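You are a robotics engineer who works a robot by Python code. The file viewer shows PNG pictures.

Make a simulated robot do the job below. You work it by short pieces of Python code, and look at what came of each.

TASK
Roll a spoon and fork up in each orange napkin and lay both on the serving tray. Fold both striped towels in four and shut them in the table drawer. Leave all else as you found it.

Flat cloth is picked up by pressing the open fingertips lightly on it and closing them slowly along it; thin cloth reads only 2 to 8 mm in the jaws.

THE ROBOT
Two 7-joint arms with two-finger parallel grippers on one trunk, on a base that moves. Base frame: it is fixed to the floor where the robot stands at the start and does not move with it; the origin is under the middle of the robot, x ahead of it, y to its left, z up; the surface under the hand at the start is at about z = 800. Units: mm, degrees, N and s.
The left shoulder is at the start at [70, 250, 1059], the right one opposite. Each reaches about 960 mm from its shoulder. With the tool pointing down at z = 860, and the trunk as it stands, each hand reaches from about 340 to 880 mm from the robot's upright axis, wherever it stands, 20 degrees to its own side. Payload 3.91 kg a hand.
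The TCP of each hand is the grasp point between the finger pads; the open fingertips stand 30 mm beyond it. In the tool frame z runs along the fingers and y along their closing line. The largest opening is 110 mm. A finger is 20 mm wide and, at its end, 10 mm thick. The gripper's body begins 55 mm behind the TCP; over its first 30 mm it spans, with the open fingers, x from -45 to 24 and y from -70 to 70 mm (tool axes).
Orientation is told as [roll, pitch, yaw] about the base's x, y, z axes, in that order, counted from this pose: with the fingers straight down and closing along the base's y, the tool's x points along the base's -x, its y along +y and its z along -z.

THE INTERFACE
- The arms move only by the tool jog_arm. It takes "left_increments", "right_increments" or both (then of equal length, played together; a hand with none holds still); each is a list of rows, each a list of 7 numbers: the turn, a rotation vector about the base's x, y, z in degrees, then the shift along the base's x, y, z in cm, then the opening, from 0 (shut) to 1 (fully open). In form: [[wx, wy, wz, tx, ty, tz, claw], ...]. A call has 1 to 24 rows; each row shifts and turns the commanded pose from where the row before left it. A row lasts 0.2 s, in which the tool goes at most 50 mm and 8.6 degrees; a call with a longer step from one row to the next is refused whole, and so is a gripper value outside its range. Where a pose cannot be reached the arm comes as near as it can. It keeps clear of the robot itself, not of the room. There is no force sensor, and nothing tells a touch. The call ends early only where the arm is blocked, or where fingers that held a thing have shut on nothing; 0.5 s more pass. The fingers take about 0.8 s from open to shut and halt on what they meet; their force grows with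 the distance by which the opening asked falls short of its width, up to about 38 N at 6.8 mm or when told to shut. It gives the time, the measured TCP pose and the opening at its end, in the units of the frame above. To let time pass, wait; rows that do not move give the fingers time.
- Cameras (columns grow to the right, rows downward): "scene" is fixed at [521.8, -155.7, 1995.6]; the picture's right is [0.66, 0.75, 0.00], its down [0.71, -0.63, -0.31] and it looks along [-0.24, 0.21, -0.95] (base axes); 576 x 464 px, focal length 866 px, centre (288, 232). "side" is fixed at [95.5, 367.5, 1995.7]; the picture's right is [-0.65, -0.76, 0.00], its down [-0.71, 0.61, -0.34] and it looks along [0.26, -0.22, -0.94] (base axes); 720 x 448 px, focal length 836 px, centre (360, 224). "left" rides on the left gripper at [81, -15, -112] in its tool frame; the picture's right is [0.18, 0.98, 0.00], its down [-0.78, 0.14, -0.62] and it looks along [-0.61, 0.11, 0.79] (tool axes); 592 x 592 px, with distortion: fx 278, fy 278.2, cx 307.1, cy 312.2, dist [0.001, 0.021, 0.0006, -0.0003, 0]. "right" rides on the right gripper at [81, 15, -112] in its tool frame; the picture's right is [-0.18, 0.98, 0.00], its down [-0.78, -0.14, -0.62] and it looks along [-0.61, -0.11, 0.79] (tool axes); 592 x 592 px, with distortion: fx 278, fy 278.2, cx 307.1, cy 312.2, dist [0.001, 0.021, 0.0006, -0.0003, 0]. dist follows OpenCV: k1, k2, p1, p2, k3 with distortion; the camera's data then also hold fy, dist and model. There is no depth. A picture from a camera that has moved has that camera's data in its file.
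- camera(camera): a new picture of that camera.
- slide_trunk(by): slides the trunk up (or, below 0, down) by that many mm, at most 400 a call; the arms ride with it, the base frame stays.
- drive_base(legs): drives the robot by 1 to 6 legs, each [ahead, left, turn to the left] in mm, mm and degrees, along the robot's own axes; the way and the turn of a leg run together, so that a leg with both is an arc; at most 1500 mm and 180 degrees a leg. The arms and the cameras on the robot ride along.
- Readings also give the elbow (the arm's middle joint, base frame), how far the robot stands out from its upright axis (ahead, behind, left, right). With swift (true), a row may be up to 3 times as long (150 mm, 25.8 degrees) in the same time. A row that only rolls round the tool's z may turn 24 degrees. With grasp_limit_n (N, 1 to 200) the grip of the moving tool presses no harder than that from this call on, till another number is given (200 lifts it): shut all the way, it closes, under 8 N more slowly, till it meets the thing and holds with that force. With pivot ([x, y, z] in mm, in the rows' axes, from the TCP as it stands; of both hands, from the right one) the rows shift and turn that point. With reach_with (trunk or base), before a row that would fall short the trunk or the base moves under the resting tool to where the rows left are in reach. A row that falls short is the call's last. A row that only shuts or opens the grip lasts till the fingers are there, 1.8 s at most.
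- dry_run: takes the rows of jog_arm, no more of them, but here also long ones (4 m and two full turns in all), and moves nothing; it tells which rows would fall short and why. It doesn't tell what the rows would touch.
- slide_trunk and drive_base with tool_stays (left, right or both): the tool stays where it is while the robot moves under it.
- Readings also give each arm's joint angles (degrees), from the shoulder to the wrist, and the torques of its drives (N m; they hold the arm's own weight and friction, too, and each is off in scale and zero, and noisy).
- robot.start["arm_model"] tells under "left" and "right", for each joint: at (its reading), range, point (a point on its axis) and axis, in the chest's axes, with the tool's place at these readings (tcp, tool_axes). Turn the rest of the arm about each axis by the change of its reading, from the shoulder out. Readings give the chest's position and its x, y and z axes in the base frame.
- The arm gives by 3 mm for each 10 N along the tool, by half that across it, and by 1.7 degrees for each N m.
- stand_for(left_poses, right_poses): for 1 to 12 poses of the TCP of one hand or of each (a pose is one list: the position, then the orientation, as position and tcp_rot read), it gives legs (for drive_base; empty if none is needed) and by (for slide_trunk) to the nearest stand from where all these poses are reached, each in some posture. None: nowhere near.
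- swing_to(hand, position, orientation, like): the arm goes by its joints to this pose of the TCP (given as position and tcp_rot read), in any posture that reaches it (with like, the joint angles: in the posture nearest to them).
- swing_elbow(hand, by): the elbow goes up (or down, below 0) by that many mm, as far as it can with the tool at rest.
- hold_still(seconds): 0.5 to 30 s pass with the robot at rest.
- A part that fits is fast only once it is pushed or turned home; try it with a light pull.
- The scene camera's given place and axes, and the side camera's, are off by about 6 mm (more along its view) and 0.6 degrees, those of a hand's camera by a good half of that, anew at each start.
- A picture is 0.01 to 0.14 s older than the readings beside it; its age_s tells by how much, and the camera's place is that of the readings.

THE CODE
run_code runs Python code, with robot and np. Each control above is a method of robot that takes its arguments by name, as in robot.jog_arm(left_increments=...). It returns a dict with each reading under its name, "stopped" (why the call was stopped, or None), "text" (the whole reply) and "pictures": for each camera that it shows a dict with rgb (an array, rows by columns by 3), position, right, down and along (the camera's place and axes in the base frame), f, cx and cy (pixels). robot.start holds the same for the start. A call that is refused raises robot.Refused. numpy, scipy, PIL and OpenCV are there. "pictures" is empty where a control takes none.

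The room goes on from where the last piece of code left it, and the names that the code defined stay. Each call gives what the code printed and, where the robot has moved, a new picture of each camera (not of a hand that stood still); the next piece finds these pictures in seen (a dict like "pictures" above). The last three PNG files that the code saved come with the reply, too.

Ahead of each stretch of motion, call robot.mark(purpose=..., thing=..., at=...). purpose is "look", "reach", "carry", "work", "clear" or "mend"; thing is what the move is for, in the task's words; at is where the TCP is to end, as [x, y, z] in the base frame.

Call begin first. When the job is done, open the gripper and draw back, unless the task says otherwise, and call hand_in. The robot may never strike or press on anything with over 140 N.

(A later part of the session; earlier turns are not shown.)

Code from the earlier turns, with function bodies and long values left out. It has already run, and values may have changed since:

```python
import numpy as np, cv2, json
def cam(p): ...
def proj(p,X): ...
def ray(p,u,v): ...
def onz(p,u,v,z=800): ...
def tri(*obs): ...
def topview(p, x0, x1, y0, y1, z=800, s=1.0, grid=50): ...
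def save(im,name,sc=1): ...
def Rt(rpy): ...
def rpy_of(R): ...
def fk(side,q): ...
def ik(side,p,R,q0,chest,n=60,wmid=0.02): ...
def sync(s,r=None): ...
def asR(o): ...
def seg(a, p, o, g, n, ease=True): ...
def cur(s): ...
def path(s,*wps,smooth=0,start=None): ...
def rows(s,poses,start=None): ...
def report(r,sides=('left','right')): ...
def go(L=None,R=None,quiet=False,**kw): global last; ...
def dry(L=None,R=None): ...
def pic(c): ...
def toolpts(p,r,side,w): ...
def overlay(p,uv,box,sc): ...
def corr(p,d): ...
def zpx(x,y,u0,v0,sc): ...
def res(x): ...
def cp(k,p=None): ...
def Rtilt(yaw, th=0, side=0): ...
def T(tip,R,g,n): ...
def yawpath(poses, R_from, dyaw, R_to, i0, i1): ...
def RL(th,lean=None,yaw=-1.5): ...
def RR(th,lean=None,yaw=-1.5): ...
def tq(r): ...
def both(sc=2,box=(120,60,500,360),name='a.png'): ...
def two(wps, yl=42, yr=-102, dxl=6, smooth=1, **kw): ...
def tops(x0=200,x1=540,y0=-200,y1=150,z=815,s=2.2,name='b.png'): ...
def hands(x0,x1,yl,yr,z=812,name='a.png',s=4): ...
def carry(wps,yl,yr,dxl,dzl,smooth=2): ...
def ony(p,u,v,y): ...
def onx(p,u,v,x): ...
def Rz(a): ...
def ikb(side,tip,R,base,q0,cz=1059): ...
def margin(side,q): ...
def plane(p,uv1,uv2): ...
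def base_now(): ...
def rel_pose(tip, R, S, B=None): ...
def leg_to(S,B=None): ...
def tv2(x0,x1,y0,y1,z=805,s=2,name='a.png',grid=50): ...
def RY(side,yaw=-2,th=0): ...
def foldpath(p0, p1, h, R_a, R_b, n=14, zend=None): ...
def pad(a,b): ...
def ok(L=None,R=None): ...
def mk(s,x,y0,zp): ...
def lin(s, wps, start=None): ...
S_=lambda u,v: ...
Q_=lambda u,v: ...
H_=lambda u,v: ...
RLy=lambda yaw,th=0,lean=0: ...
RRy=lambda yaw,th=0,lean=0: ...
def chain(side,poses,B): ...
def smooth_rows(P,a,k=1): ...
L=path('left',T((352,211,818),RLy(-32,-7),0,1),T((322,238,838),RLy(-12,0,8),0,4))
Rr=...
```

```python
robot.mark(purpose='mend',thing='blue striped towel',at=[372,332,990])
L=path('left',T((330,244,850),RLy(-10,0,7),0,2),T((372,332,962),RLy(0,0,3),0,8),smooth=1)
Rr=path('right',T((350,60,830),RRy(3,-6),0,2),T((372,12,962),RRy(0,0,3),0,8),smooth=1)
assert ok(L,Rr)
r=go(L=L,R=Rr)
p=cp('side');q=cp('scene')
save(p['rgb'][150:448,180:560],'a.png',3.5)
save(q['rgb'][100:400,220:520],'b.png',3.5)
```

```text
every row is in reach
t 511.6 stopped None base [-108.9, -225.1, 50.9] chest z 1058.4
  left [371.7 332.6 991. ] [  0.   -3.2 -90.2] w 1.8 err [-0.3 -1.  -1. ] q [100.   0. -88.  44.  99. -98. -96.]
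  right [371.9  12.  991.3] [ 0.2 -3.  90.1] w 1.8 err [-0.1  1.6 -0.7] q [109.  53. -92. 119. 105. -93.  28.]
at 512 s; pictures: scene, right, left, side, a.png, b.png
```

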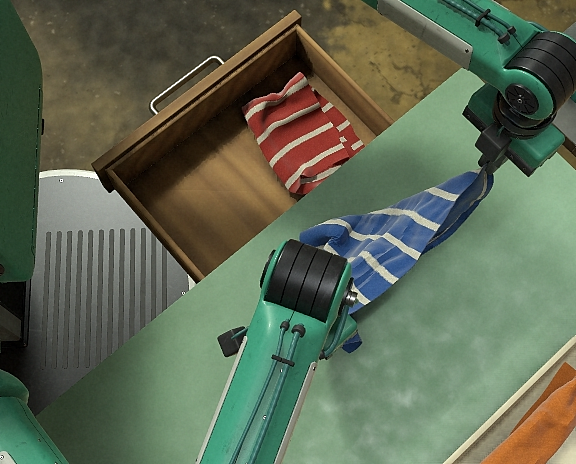

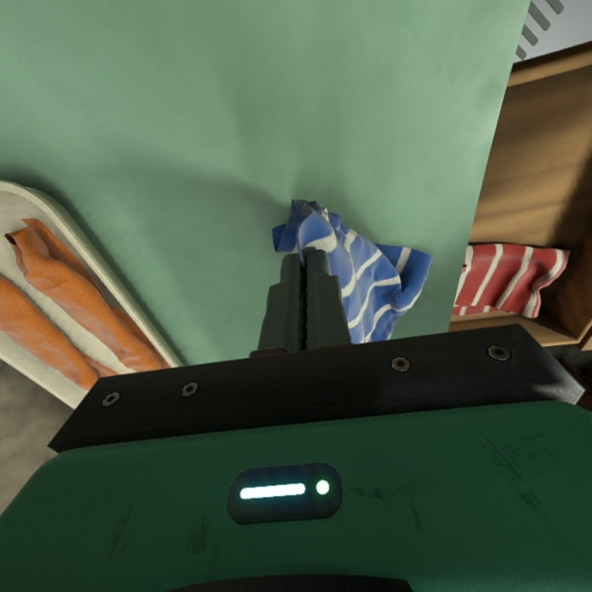

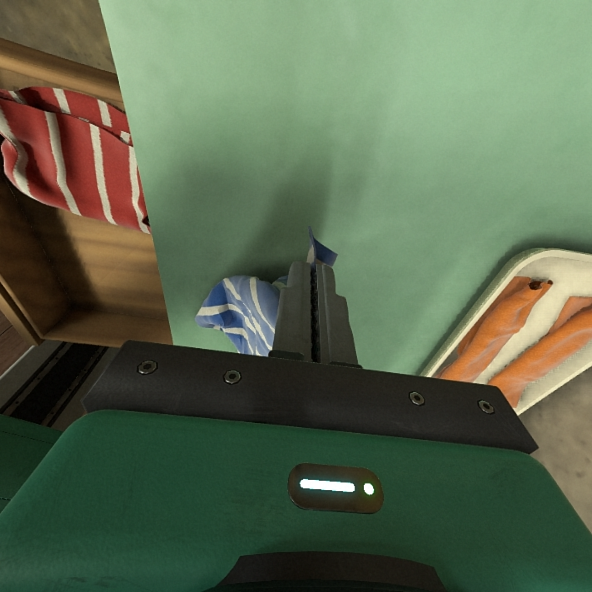

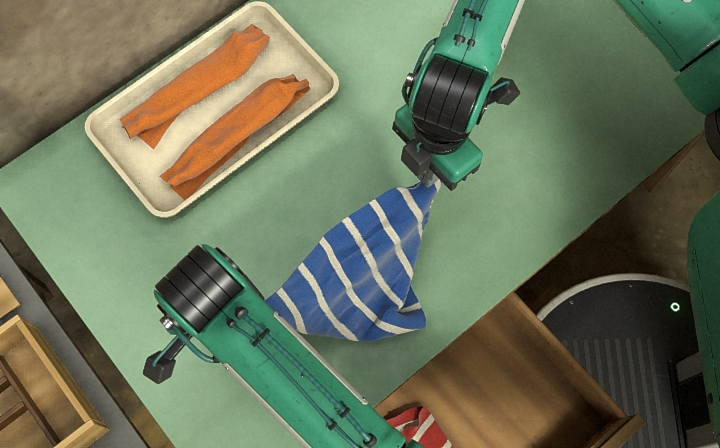

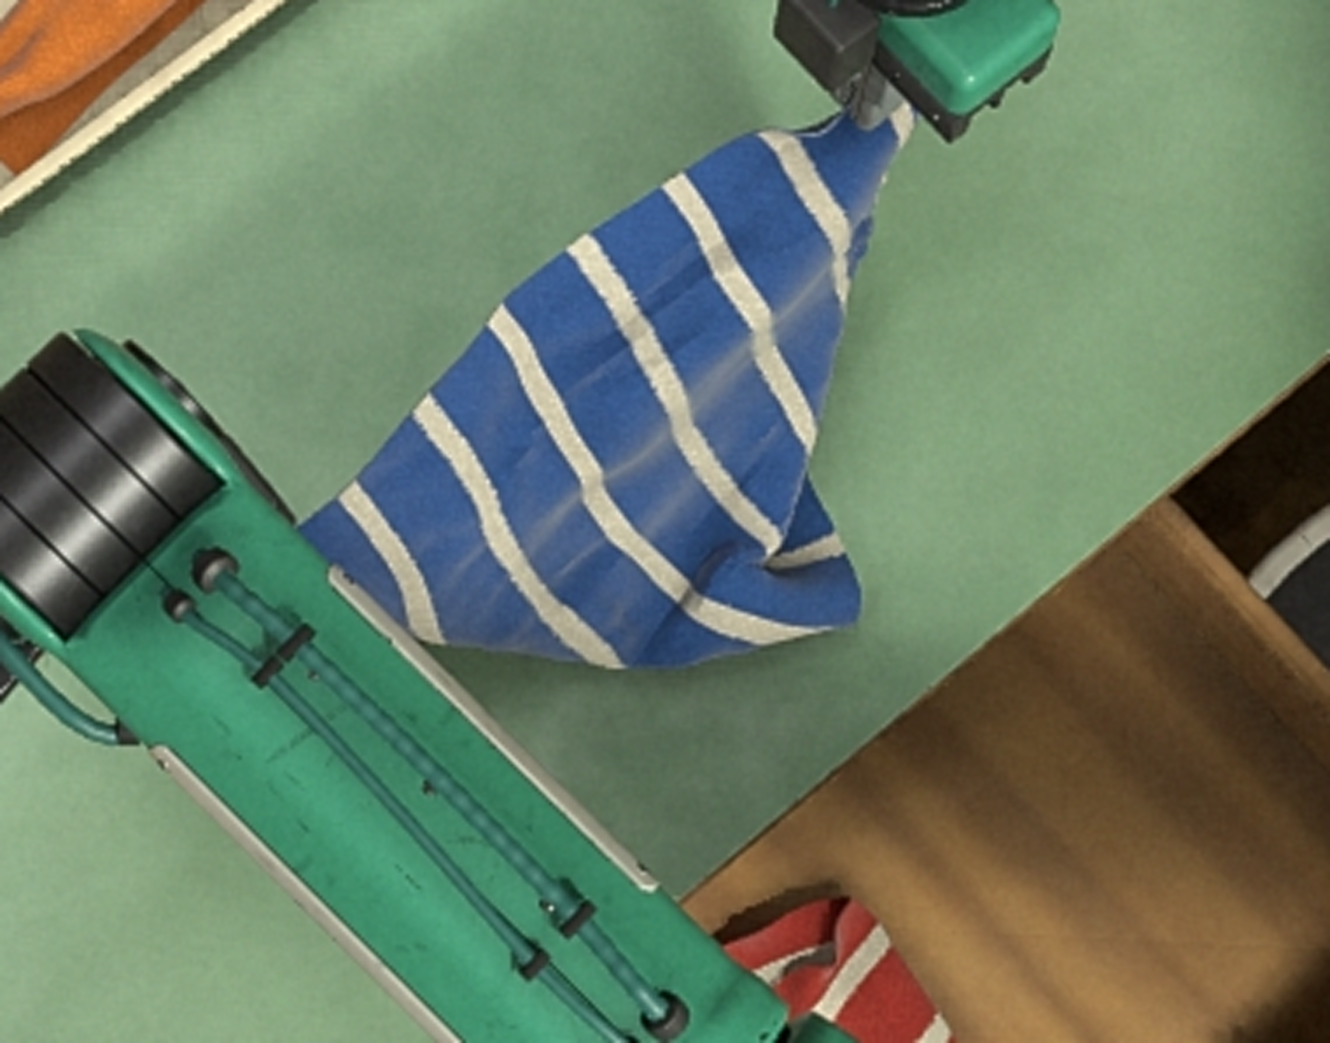

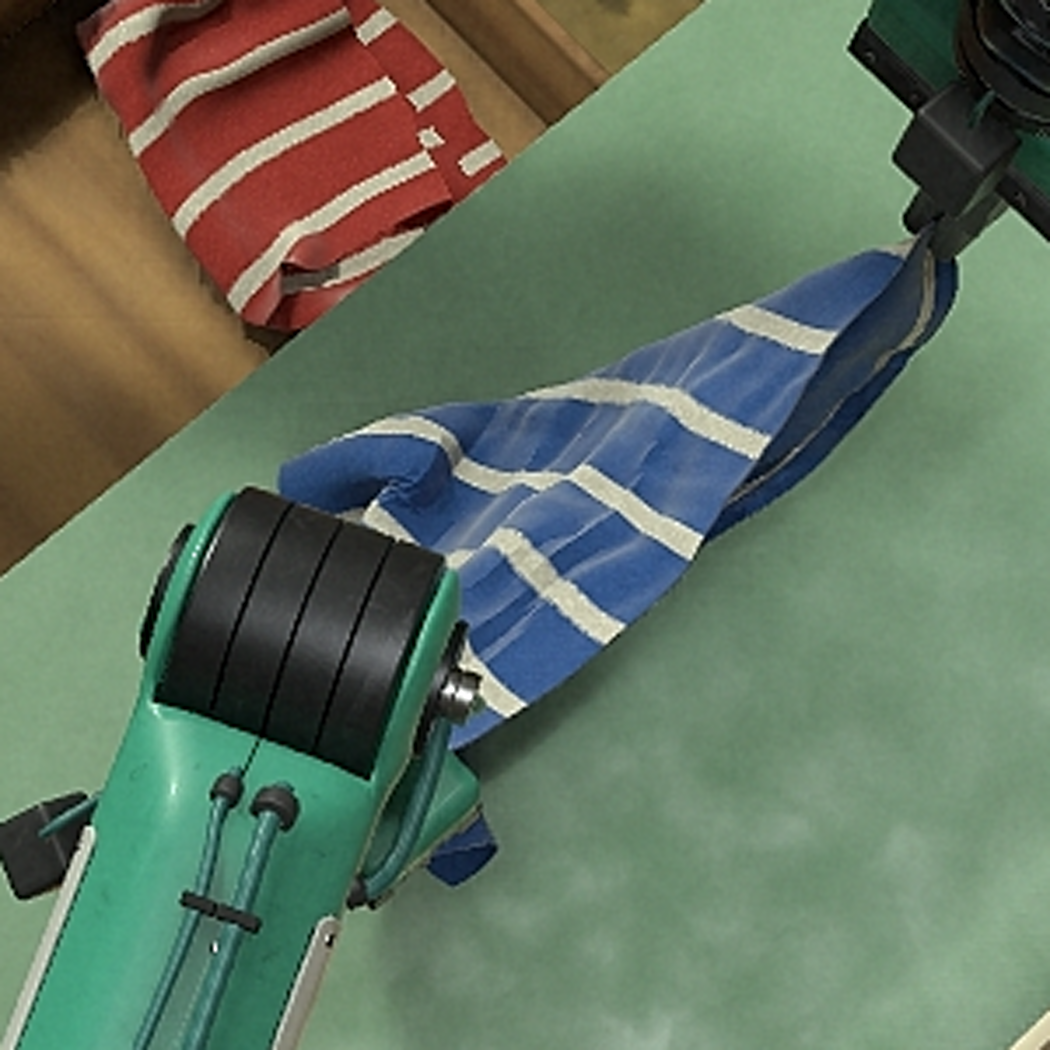

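```python
S_=lambda u,v:(p,180+u/3.5,150+v/3.5);Q_=lambda u,v:(q,220+u/3.5,100+v/3.5)
for n,o in dict(t7=(S_(348,490),Q_(762,447)),t6=(S_(422,400),Q_(695,548)),t5=(S_(497,310),Q_(618,633)),t4=(S_(580,240),Q_(520,712)),m5=(S_(595,490),Q_(505,535)),m6=(S_(490,510),Q_(580,472)),b6=(S_(610,660),Q_(420,425)),tip=(S_(858,620),Q_(282,470)),dent=(S_(770,560),Q_(385,490))).items():
    X,e=tri(*o);print(n,X.round(0),e)
save(cp('right')['rgb'][180:360,250:450],'a.png',6)
save(cp('left')['rgb'][210:370,180:360],'b.png',6)
save(q['rgb'][150:300,370:510],'c.png',7)
```

```text
t7 [388. 249. 894.] [11.2, 11.2]
t6 [399. 203. 889.] [11.4, 11.4]
t5 [406. 157. 896.] [12.9, 12.9]
t4 [406. 110. 896.] [15.7, 15.7]
m5 [338. 166. 837.] [10.9, 10.9]
m6 [348. 203. 864.] [17.6, 17.6]
b6 [280. 192. 792.] [22.3, 22.3]
tip [241. 119. 799.] [0.3, 0.3]
dent [281. 136. 828.] [1.8, 1.8]
at 512 s; pictures: a.png, b.png, c.png
```

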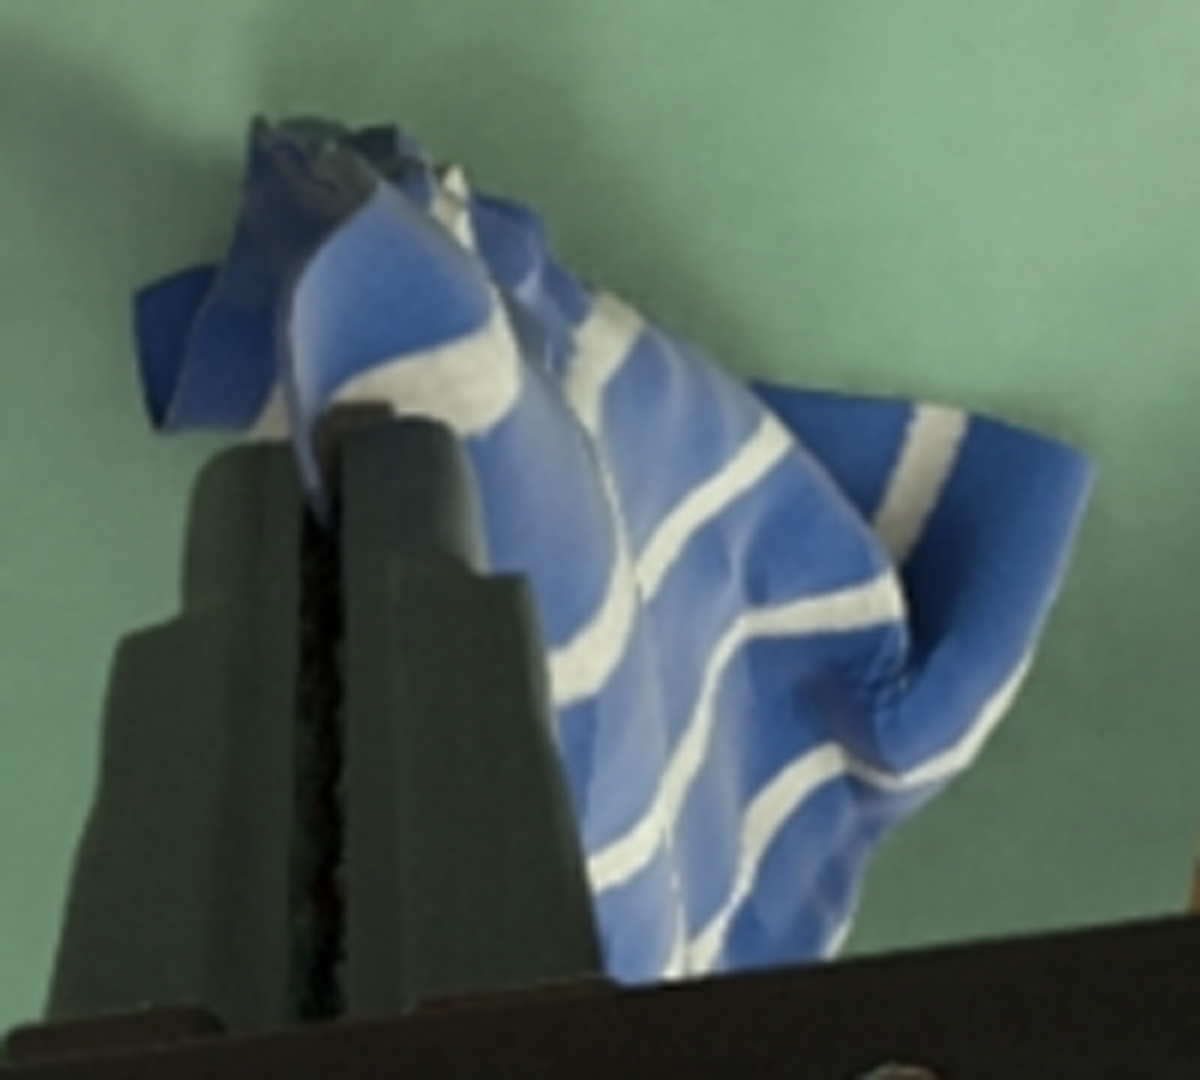

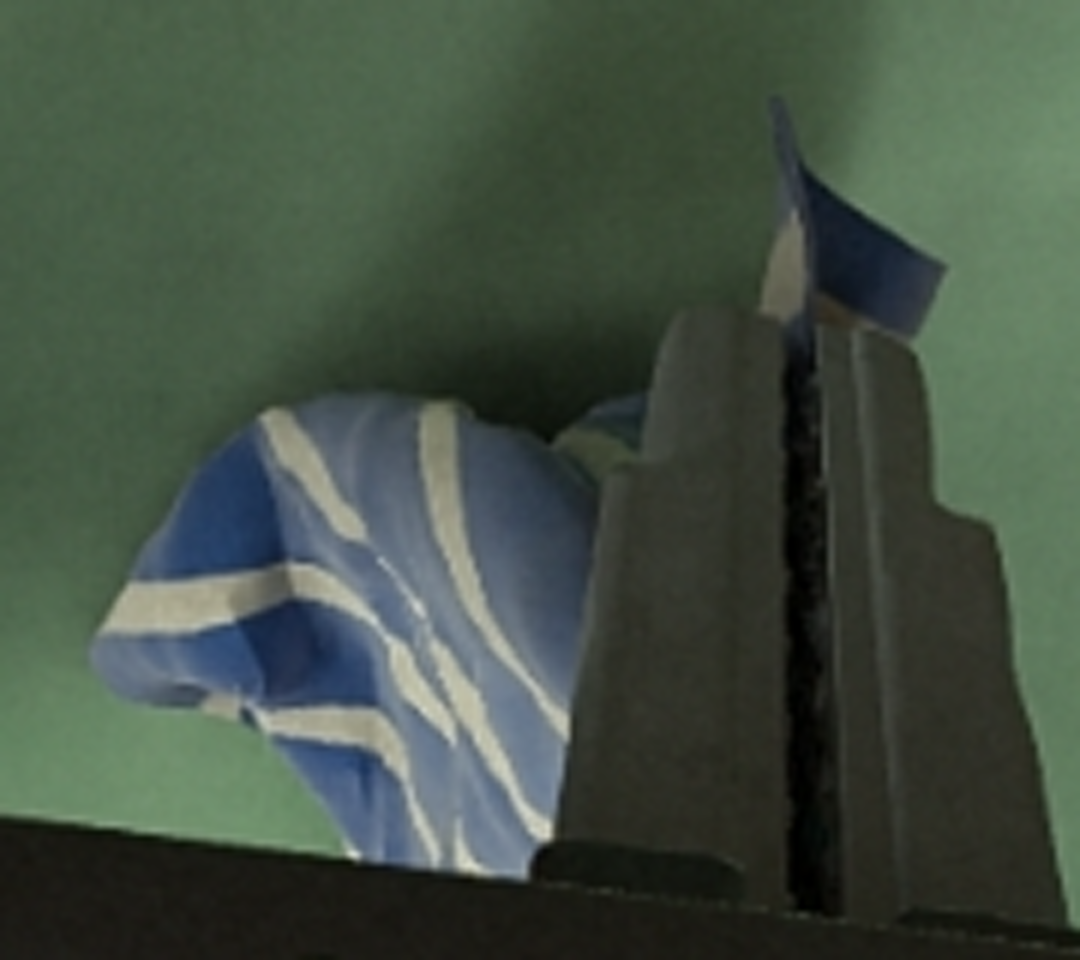

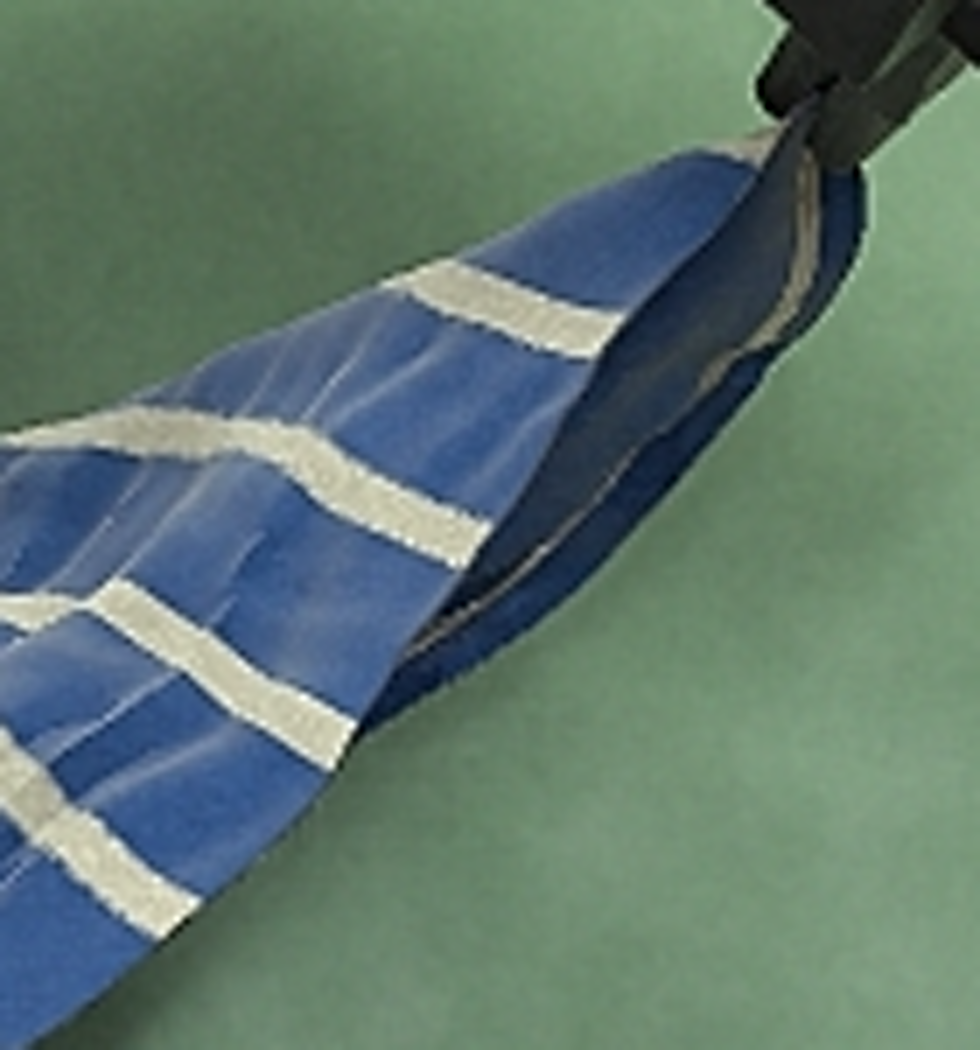

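```python
robot.mark(purpose='mend',thing='blue striped towel',at=[350,338,1130])
L=path('left',T((350,338,1100),RLy(0,0,3),0,5))
Rr=path('right',T((350,0,1100),RRy(0,0,3),0,5))
assert ok(L,Rr)
r=go(L=L,R=Rr)
p=cp('side');q=cp('scene')
save(p['rgb'][150:448,180:560],'a.png',3.5)
save(q['rgb'][60:400,220:560],'b.png',3.2)
save(np.hstack([cp('left')['rgb'][160:380,180:430],cp('right')['rgb'][160:380,200:450]]),'c.png',3)
```

```text
every row is in reach
t 513.2 stopped None base [-108.9, -225.1, 50.9] chest z 1058.1
  left [ 350.1  338.5 1129.8] [  0.   -3.3 -90. ] w 1.8 err [ 0.1 -1.1 -0.2] q [ 111.   -3.  -86.   32.  102. -109. -102.]
  right [ 349.9   -0.2 1130.6] [ 0.1 -3.1 90.2] w 1.8 err [-0.1  1.4  0.6] q [ 120.   49.  -84.  112.  119. -105.   29.]
at 515 s; pictures: scene, right, left, side, a.png, b.png, c.png
```

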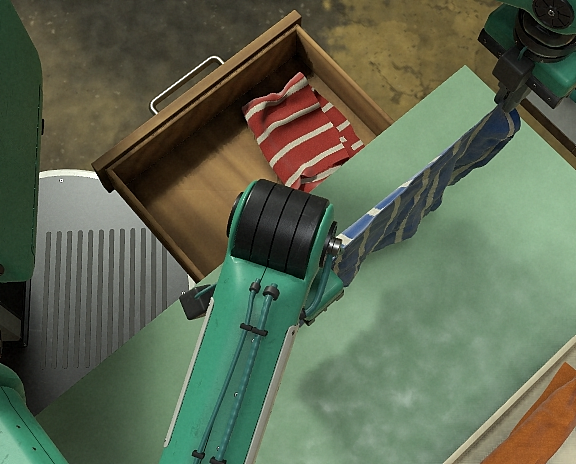

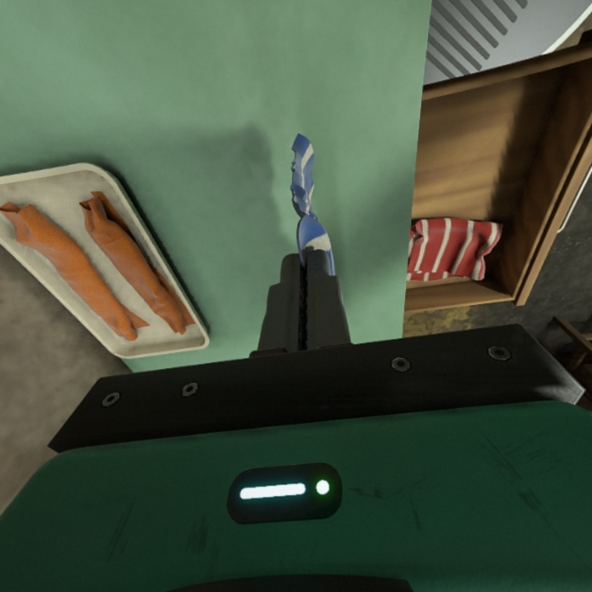

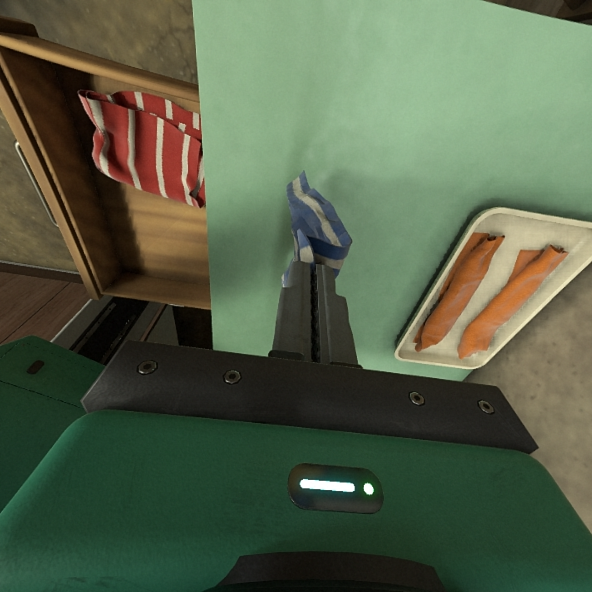

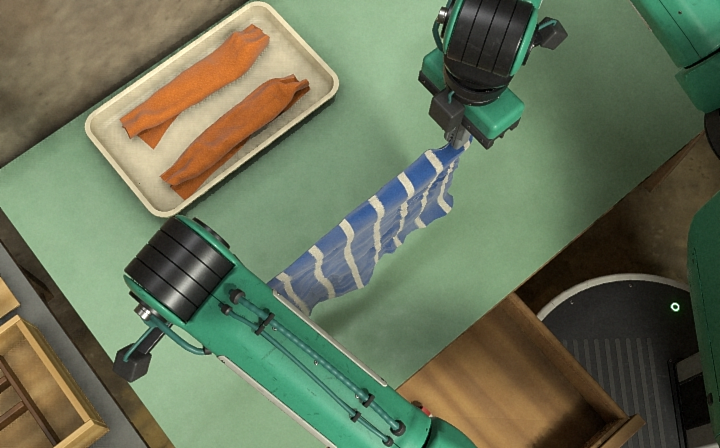

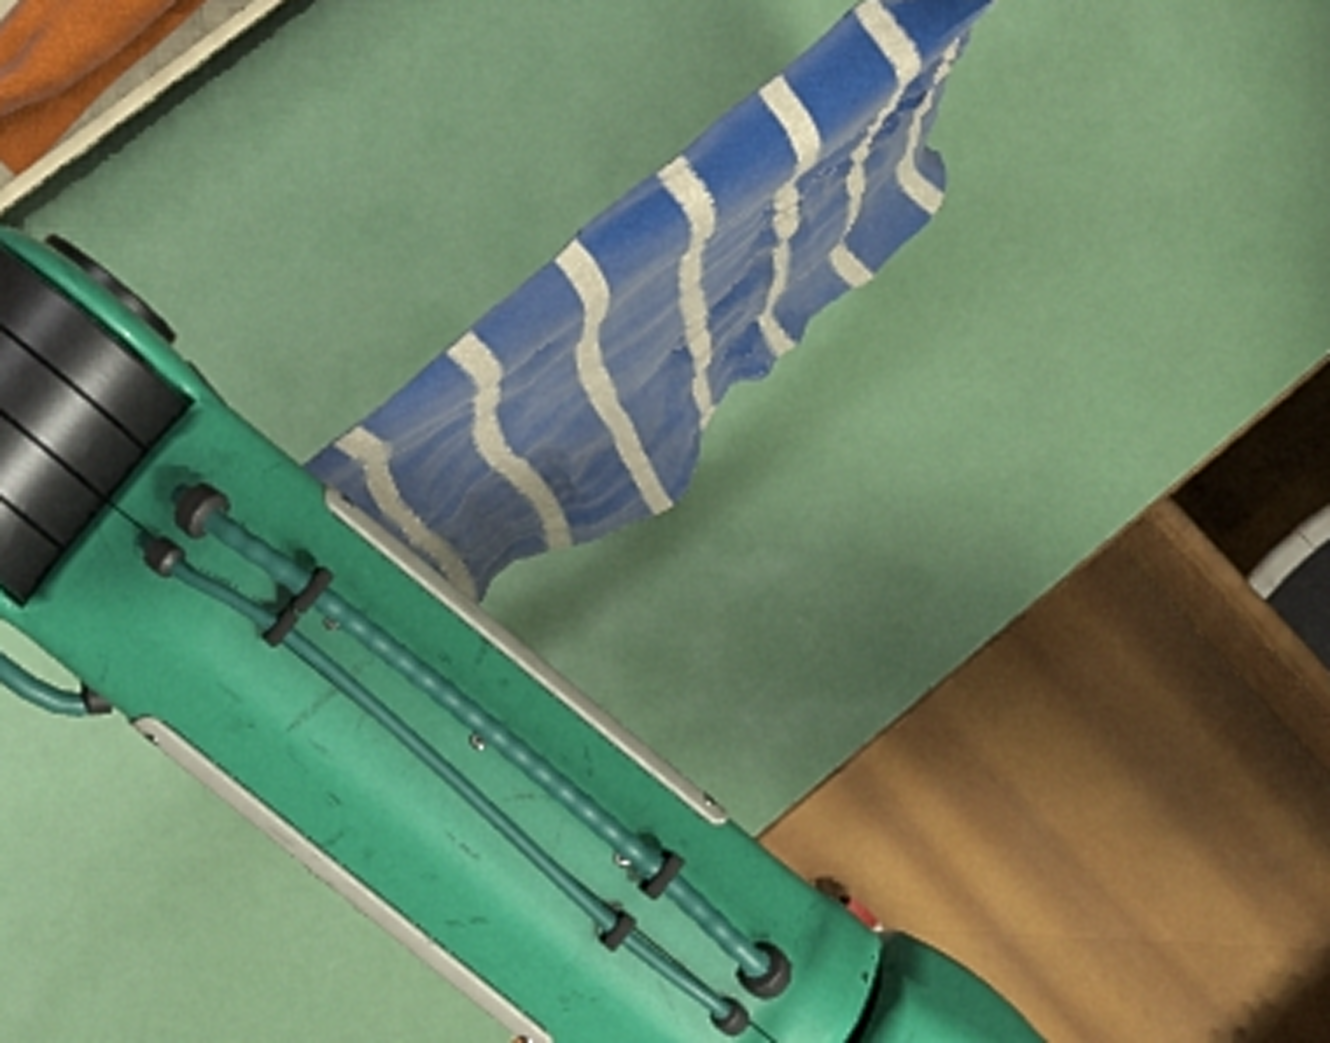

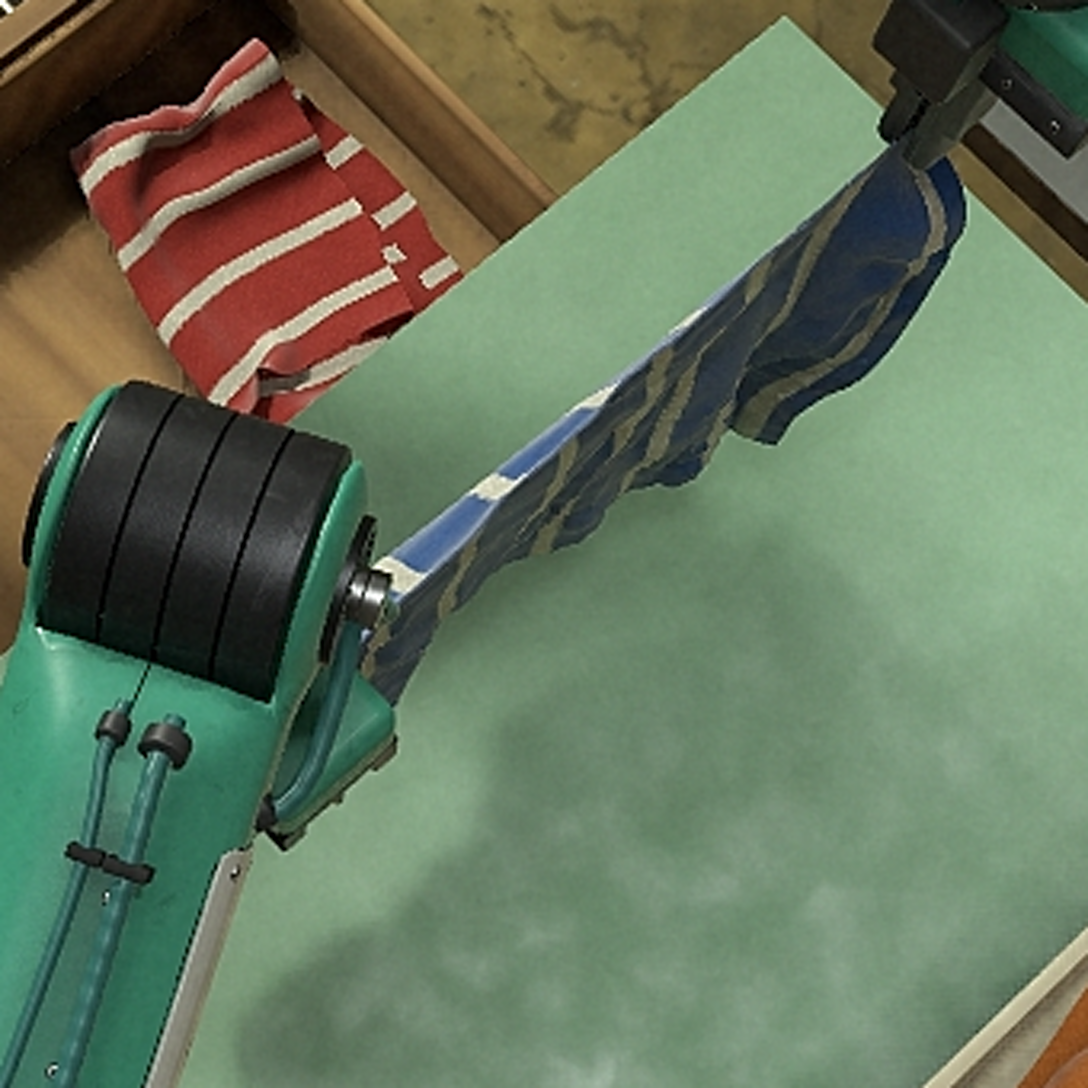

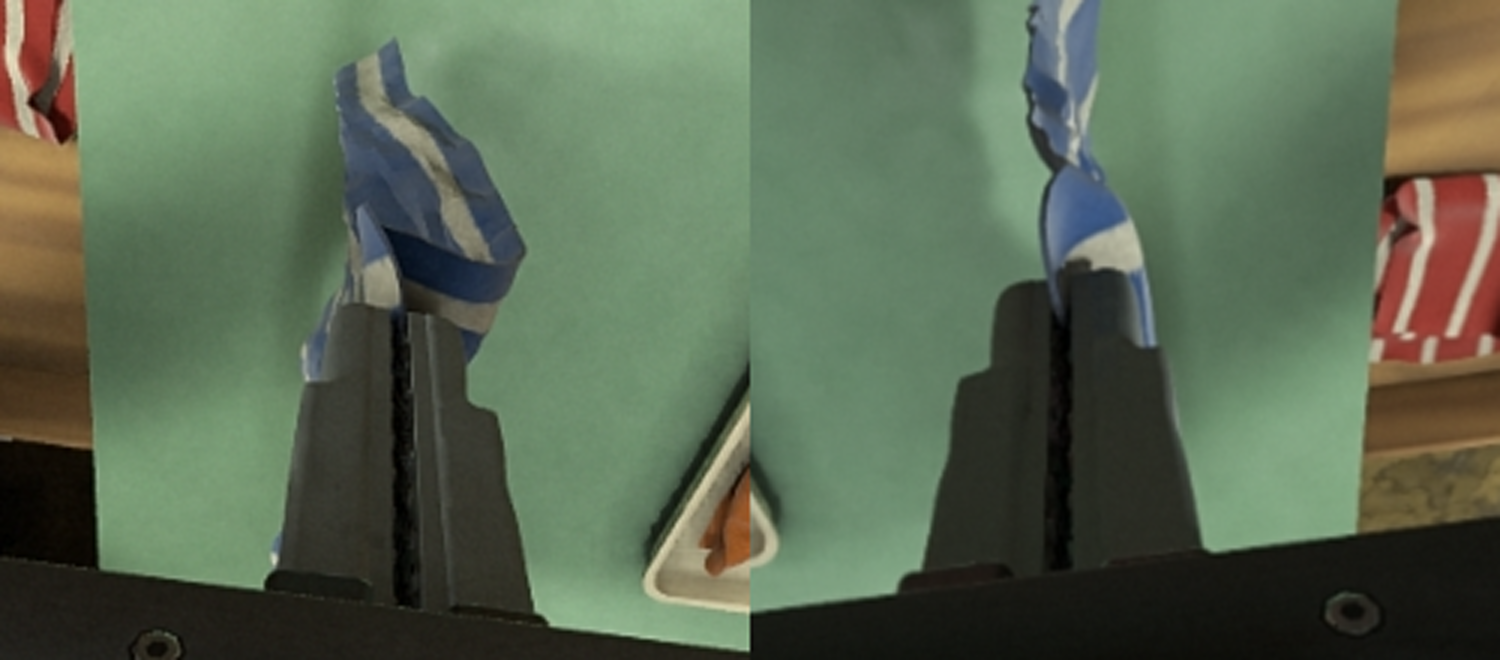

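```python
S_=lambda u,v:(p,180+u/3.5,150+v/3.5);Q_=lambda u,v:(q,220+u/3.2,60+v/3.2)
hl=cp('left');hr=cp('right')
print('Lcorner',tri(Q_(772,442),(hl,180+335/3,160+72/3)),tri(Q_(772,442),(hl,180+395/3,160+40/3)))
print('Rcorner',tri(S_(940,160),(hr,299,134)),tri(S_(942,200),(hr,299,134)))
for x in (335,350):
  print(x,[onx(*S_(u,v),x).round(0) for u,v in ((935,205),(865,280),(785,350),(705,420),(662,508),(560,545),(480,595))])
  print(x,[onx(*Q_(u,v),x).round(0) for u,v in ((770,440),(700,475),(630,490),(540,552),(445,615))])
print([onz(*S_(u,v),1085).round(0) for u,v in ((865,5),(772,85),(670,165),(568,250),(458,342),(345,435))])
print([onz(*Q_(u,v),1085).round(0) for u,v in ((695,315),(612,395),(505,495),(415,585))])
save(hr['rgb'][110:280,250:370],'a.png',6)
```

```text
Lcorner (array([344.90055416, 312.97405157, 843.76355298]), [18.6, 18.6]) (array([355.87525854, 323.11116456, 822.41509021]), [4.7, 4.7])
Rcorner (array([352.94952335, -24.15563279, 867.90923436]), [3.5, 3.5]) (array([349.83681699, -21.29509676, 838.29715046]), [0.8, 0.8])
335 [array([335.,   4., 903.]), array([335.,  39., 877.]), array([335.,  82., 870.]), array([335., 124., 862.]), array([335., 146., 777.]), array([335., 201., 852.]), array([335., 241., 875.])]
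335 [array([335., 395., 649.]), array([335., 328., 720.]), array([335., 259., 827.]), array([335., 198., 860.]), array([335., 137., 898.])]
350 [array([350., -19., 835.]), array([350.,  18., 807.]), array([350.,  64., 799.]), array([350., 109., 791.]), array([350., 132., 701.]), array([350., 190., 781.]), array([350., 233., 805.])]
350 [array([350., 351., 757.]), array([350., 289., 822.]), array([350., 225., 920.]), array([350., 169., 951.]), array([350., 114., 986.])]
[array([ 365.,   34., 1085.]), array([ 363.,   78., 1085.]), array([ 363.,  123., 1085.]), array([ 362.,  169., 1085.]), array([ 360.,  217., 1085.]), array([ 359.,  265., 1085.])]
[array([ 344.,  231., 1085.]), array([ 347.,  187., 1085.]), array([ 349.,  133., 1085.]), array([ 352.,   87., 1085.])]
at 516 s; pictures: a.png
```

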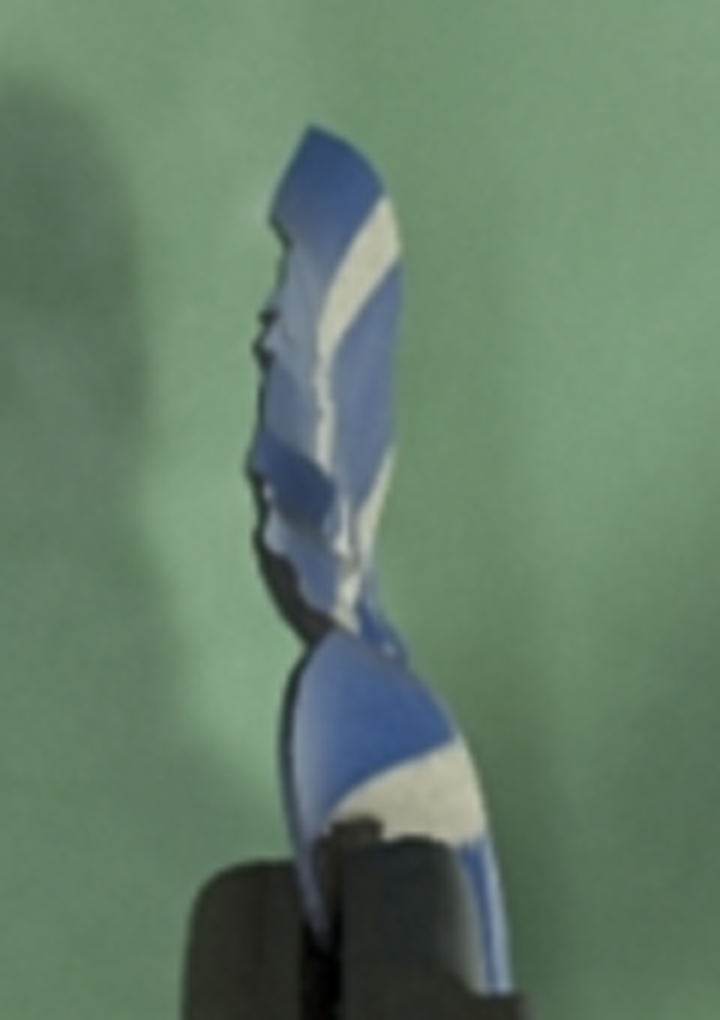

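```python
def two(wps,yl,yr,lean=3,g=0):
    L=lin('left',[T((x,yl,z),RLy(0,th,lean),g,n) for x,z,th,n in wps]);Rr=lin('right',[T((x,yr,z),RRy(0,th,lean),g,n) for x,z,th,n in wps])
    return smooth_rows(L,cur('left')),smooth_rows(Rr,cur('right'))
L,Rr=two([(465,1102,22,4),(482,1095,25,1),(470,1078,24,1),(390,1025,18,3),(300,972,12,3),(228,936,6,3),(218,933,5,1)],338,0)
print(dry(L=L,R=Rr)['text'][:500])
```

```text
every row is in reach
every row is in reach
at 516 s; pictures: scene, side
```

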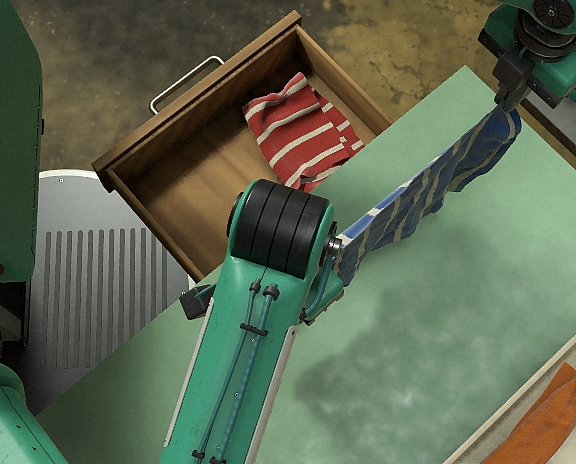

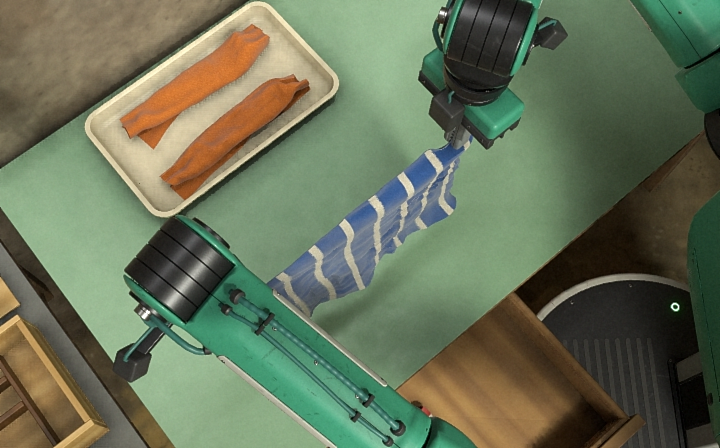

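```python
robot.mark(purpose='work',thing='blue striped towel',at=[215,338,963])
r=go(L=L,R=Rr)
save(np.hstack([topview(cp('scene'),150,520,-80,440,z=805,s=1.6),topview(cp('side'),150,520,-80,440,z=805,s=1.6)]),'c.png')
tv2(150,520,-80,440,z=805,s=1.6,name='a.png')
```

```text
t 520.7 stopped None base [-108.9, -225.1, 50.9] chest z 1058.1
  left [214.7 339.1 962.6] [  5.1  -2.9 -90.1] w 1.8 err [-0.7 -0.5 -0.2] q [101.  29. -92.  87. 101. -88. -83.]
  right [214.5   0.7 963.3] [-4.8 -3.  90. ] w 1.8 err [-0.9  2.3  0.5] q [117.  36. -98. 134. 106. -83.  57.]
at 521 s; pictures: scene, right, left, side, c.png, a.png
```

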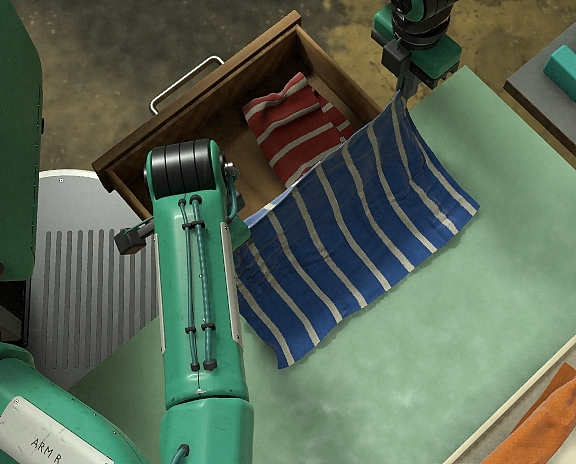

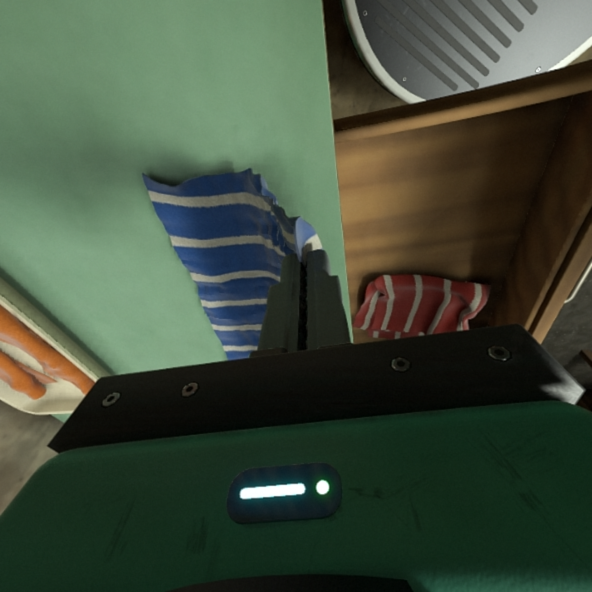

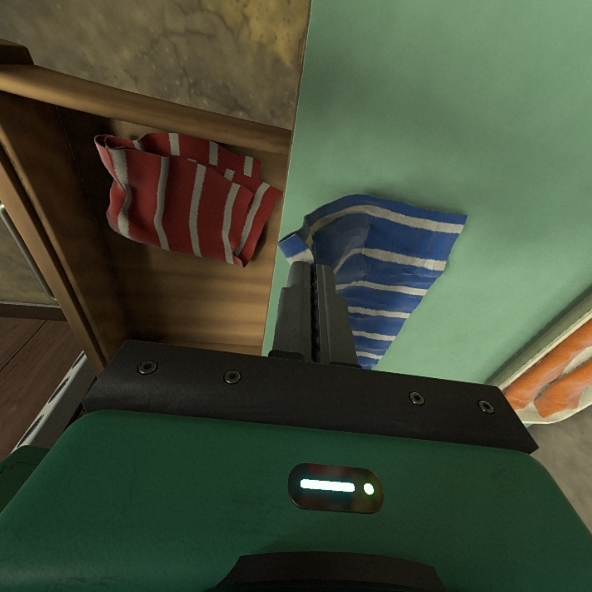

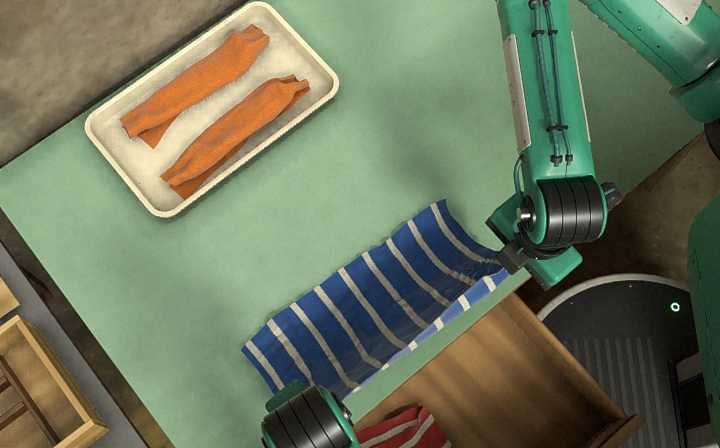

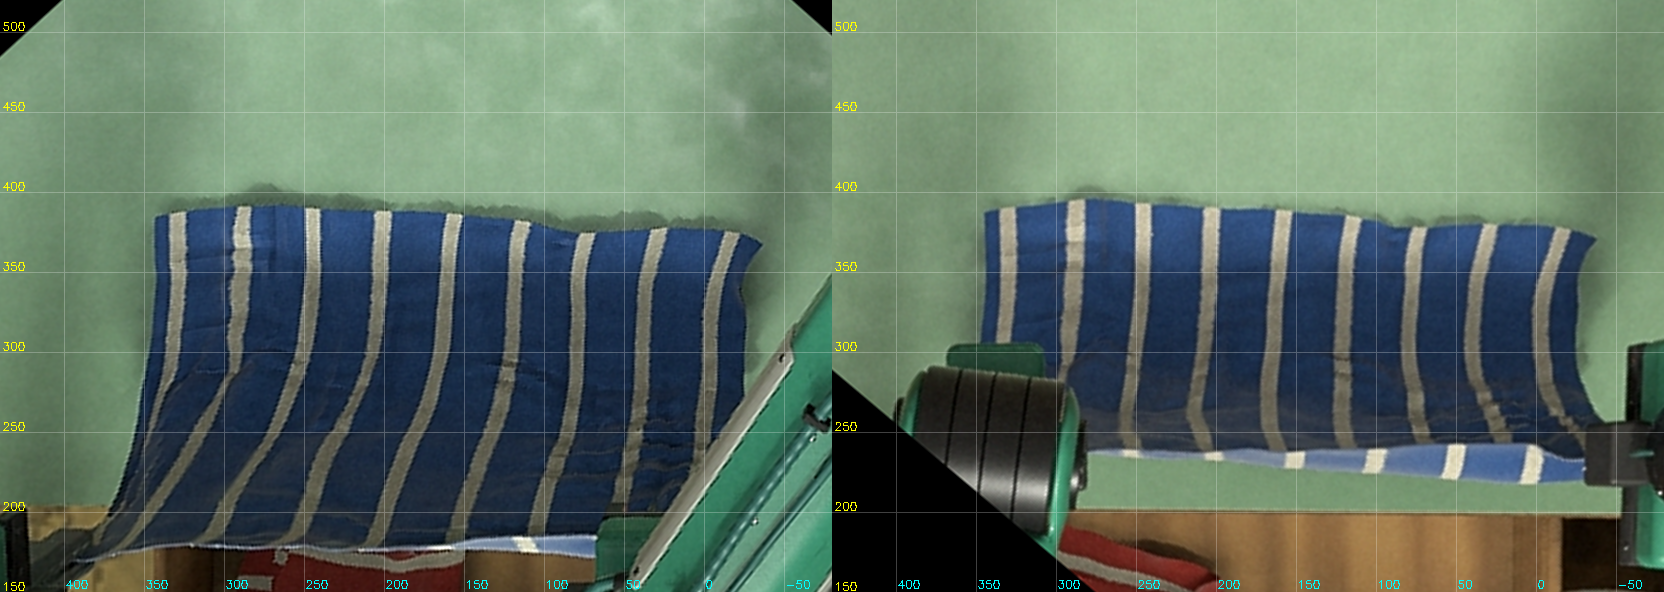

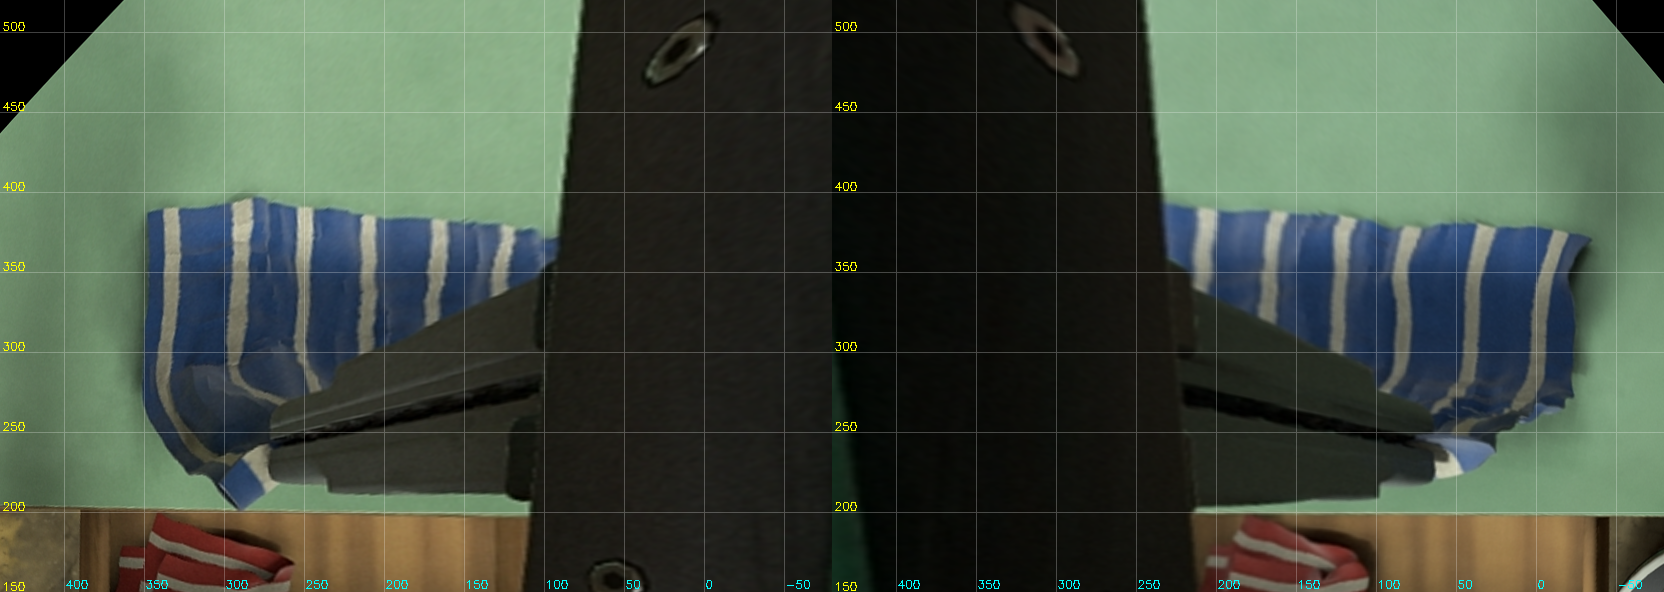

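```python
def fold1(tl,tr):
    L=lin('left',[T((232,336,917),RLy(0,0,3),0,1),T((320,330,831),RLy(0,tl*0.8,2),0,5),T((352,328,819),RLy(0,tl,0),0,1),T((369,327,817),RLy(0,tl,0),0,1)])
    Rr=lin('right',[T((221,-1,917),RRy(0,0,3),0,1),T((307,-5,831),RRy(0,tr*0.8,2),0,5),T((339,-7,819),RRy(0,tr,0),0,1),T((356,-7,817),RRy(0,tr,0),0,1)])
    return L,Rr
for tl in (-30,-24,-18):
    L,Rr=fold1(tl,-30)
    print(tl,dry(L=L,R=Rr)['text'][:300])
    print(ikb('left',np.array([385,327,825.]),RLy(0,tl,0),base_now(),np.array([95,0,-92,50,95,-100,-100.]))[0].round(0))
```

```text
left hand would fall short: row 7, 8 (row 7: the arm is stretched; short by 21.0 mm and 3.0 degrees; no clear posture reaches the last pose from here; it does with the base 71.0 mm ahead and -71.0 to the left; with reach_with the robot looks for a place from which the rows are in reach)
-30 left hand would fall short: row 7, 8 (row 7: the arm is stretched; short by 21.0 mm and 3.0 degrees; no clear posture reaches the last pose from here; it does with the base 71.0 mm ahead and -71.0 to the left; with reach_with the robot looks for a place from which the rows are in reach)
[  90.  -14.  -98.   20.   90. -113. -105.]
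left hand would fall short: row 7, 8 (row 7: joint 2 at its end (1 is at the shoulder); short by 5.0 mm and 1.0 degrees; no clear posture reaches the last pose from here; it does with the base 100.0 mm ahead and 0.0 to the left; it does with the tool turned by [19.0, -21.0, -9.0] degrees about the base axes; with reach_with the robot looks for a place from which the rows are in reach)
-24 left hand would fall short: row 7, 8 (row 7: joint 2 at its end (1 is at the shoulder); short by 5.0 mm and 1.0 degrees; no clear posture reaches the last pose from here; it does with the base 100.0 mm ahead and 0.0 to the left; it does with the tool turned by [19.0, -21.0, -9.0] degrees about the b
[  89.  -14.  -96.   20.   89. -109. -105.]
every row is in reach
-18 every row is in reach
[  88.  -15.  -92.   20.   86. -105. -106.]
at 521 s; pictures: scene, side
```

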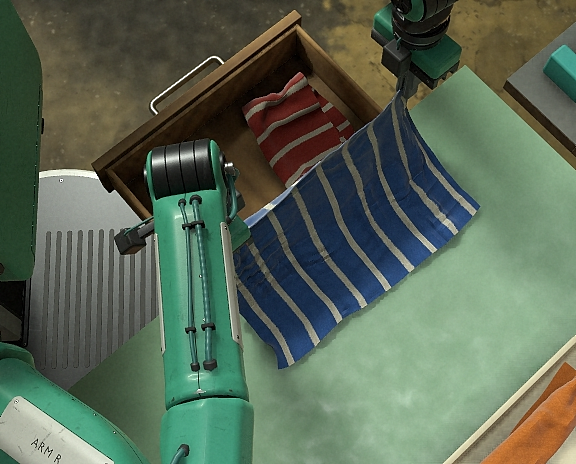

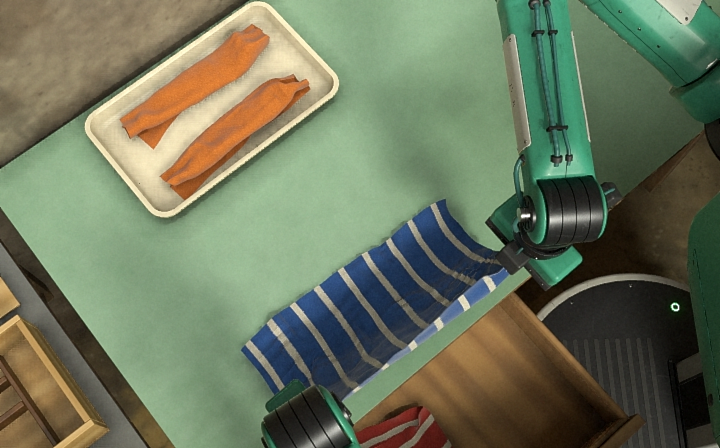

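```python
robot.mark(purpose='work',thing='blue striped towel',at=[378,327,845])
L=lin('left',[T((232,336,917),RLy(0,0,2),0,1),T((320,330,831),RLy(0,-15,-4),0,5),T((352,328,819),RLy(0,-18,-5),0,1),T((369,327,816),RLy(0,-18,-5),0,1)])
Rr=lin('right',[T((221,-1,917),RRy(0,0,3),0,1),T((307,-5,831),RRy(0,-24,2),0,5),T((339,-7,820),RRy(0,-30,0),0,1),T((356,-7,818),RRy(0,-30,0),0,1)])
assert ok(L,Rr)
r=go(L=L,R=Rr)
save(np.hstack([topview(cp('scene'),150,520,-80,440,z=805,s=1.6),topview(cp('side'),150,520,-80,440,z=805,s=1.6)]),'c.png')
save(np.hstack([cp('left')['rgb'][130:380,130:430],cp('right')['rgb'][130:380,200:500]]),'a.png',2.7)
```

```text
every row is in reach
t 524.0 stopped None base [-108.9, -225.1, 50.9] chest z 1057.1
  left [376.8 324.  845. ] [-18.    5.  -91.8] w 1.8 err [-1.4 -0.4  0.6] q [  91.  -14. -104.   26.   95. -101. -103.]
  right [370.2  -5.8 844.4] [29.9  0.  89.9] w 1.8 err [-0.8  1.2  0.4] q [  95.   59. -103.  112.  119.  -75.    8.]
at 524 s; pictures: scene, right, left, side, c.png, a.png
```

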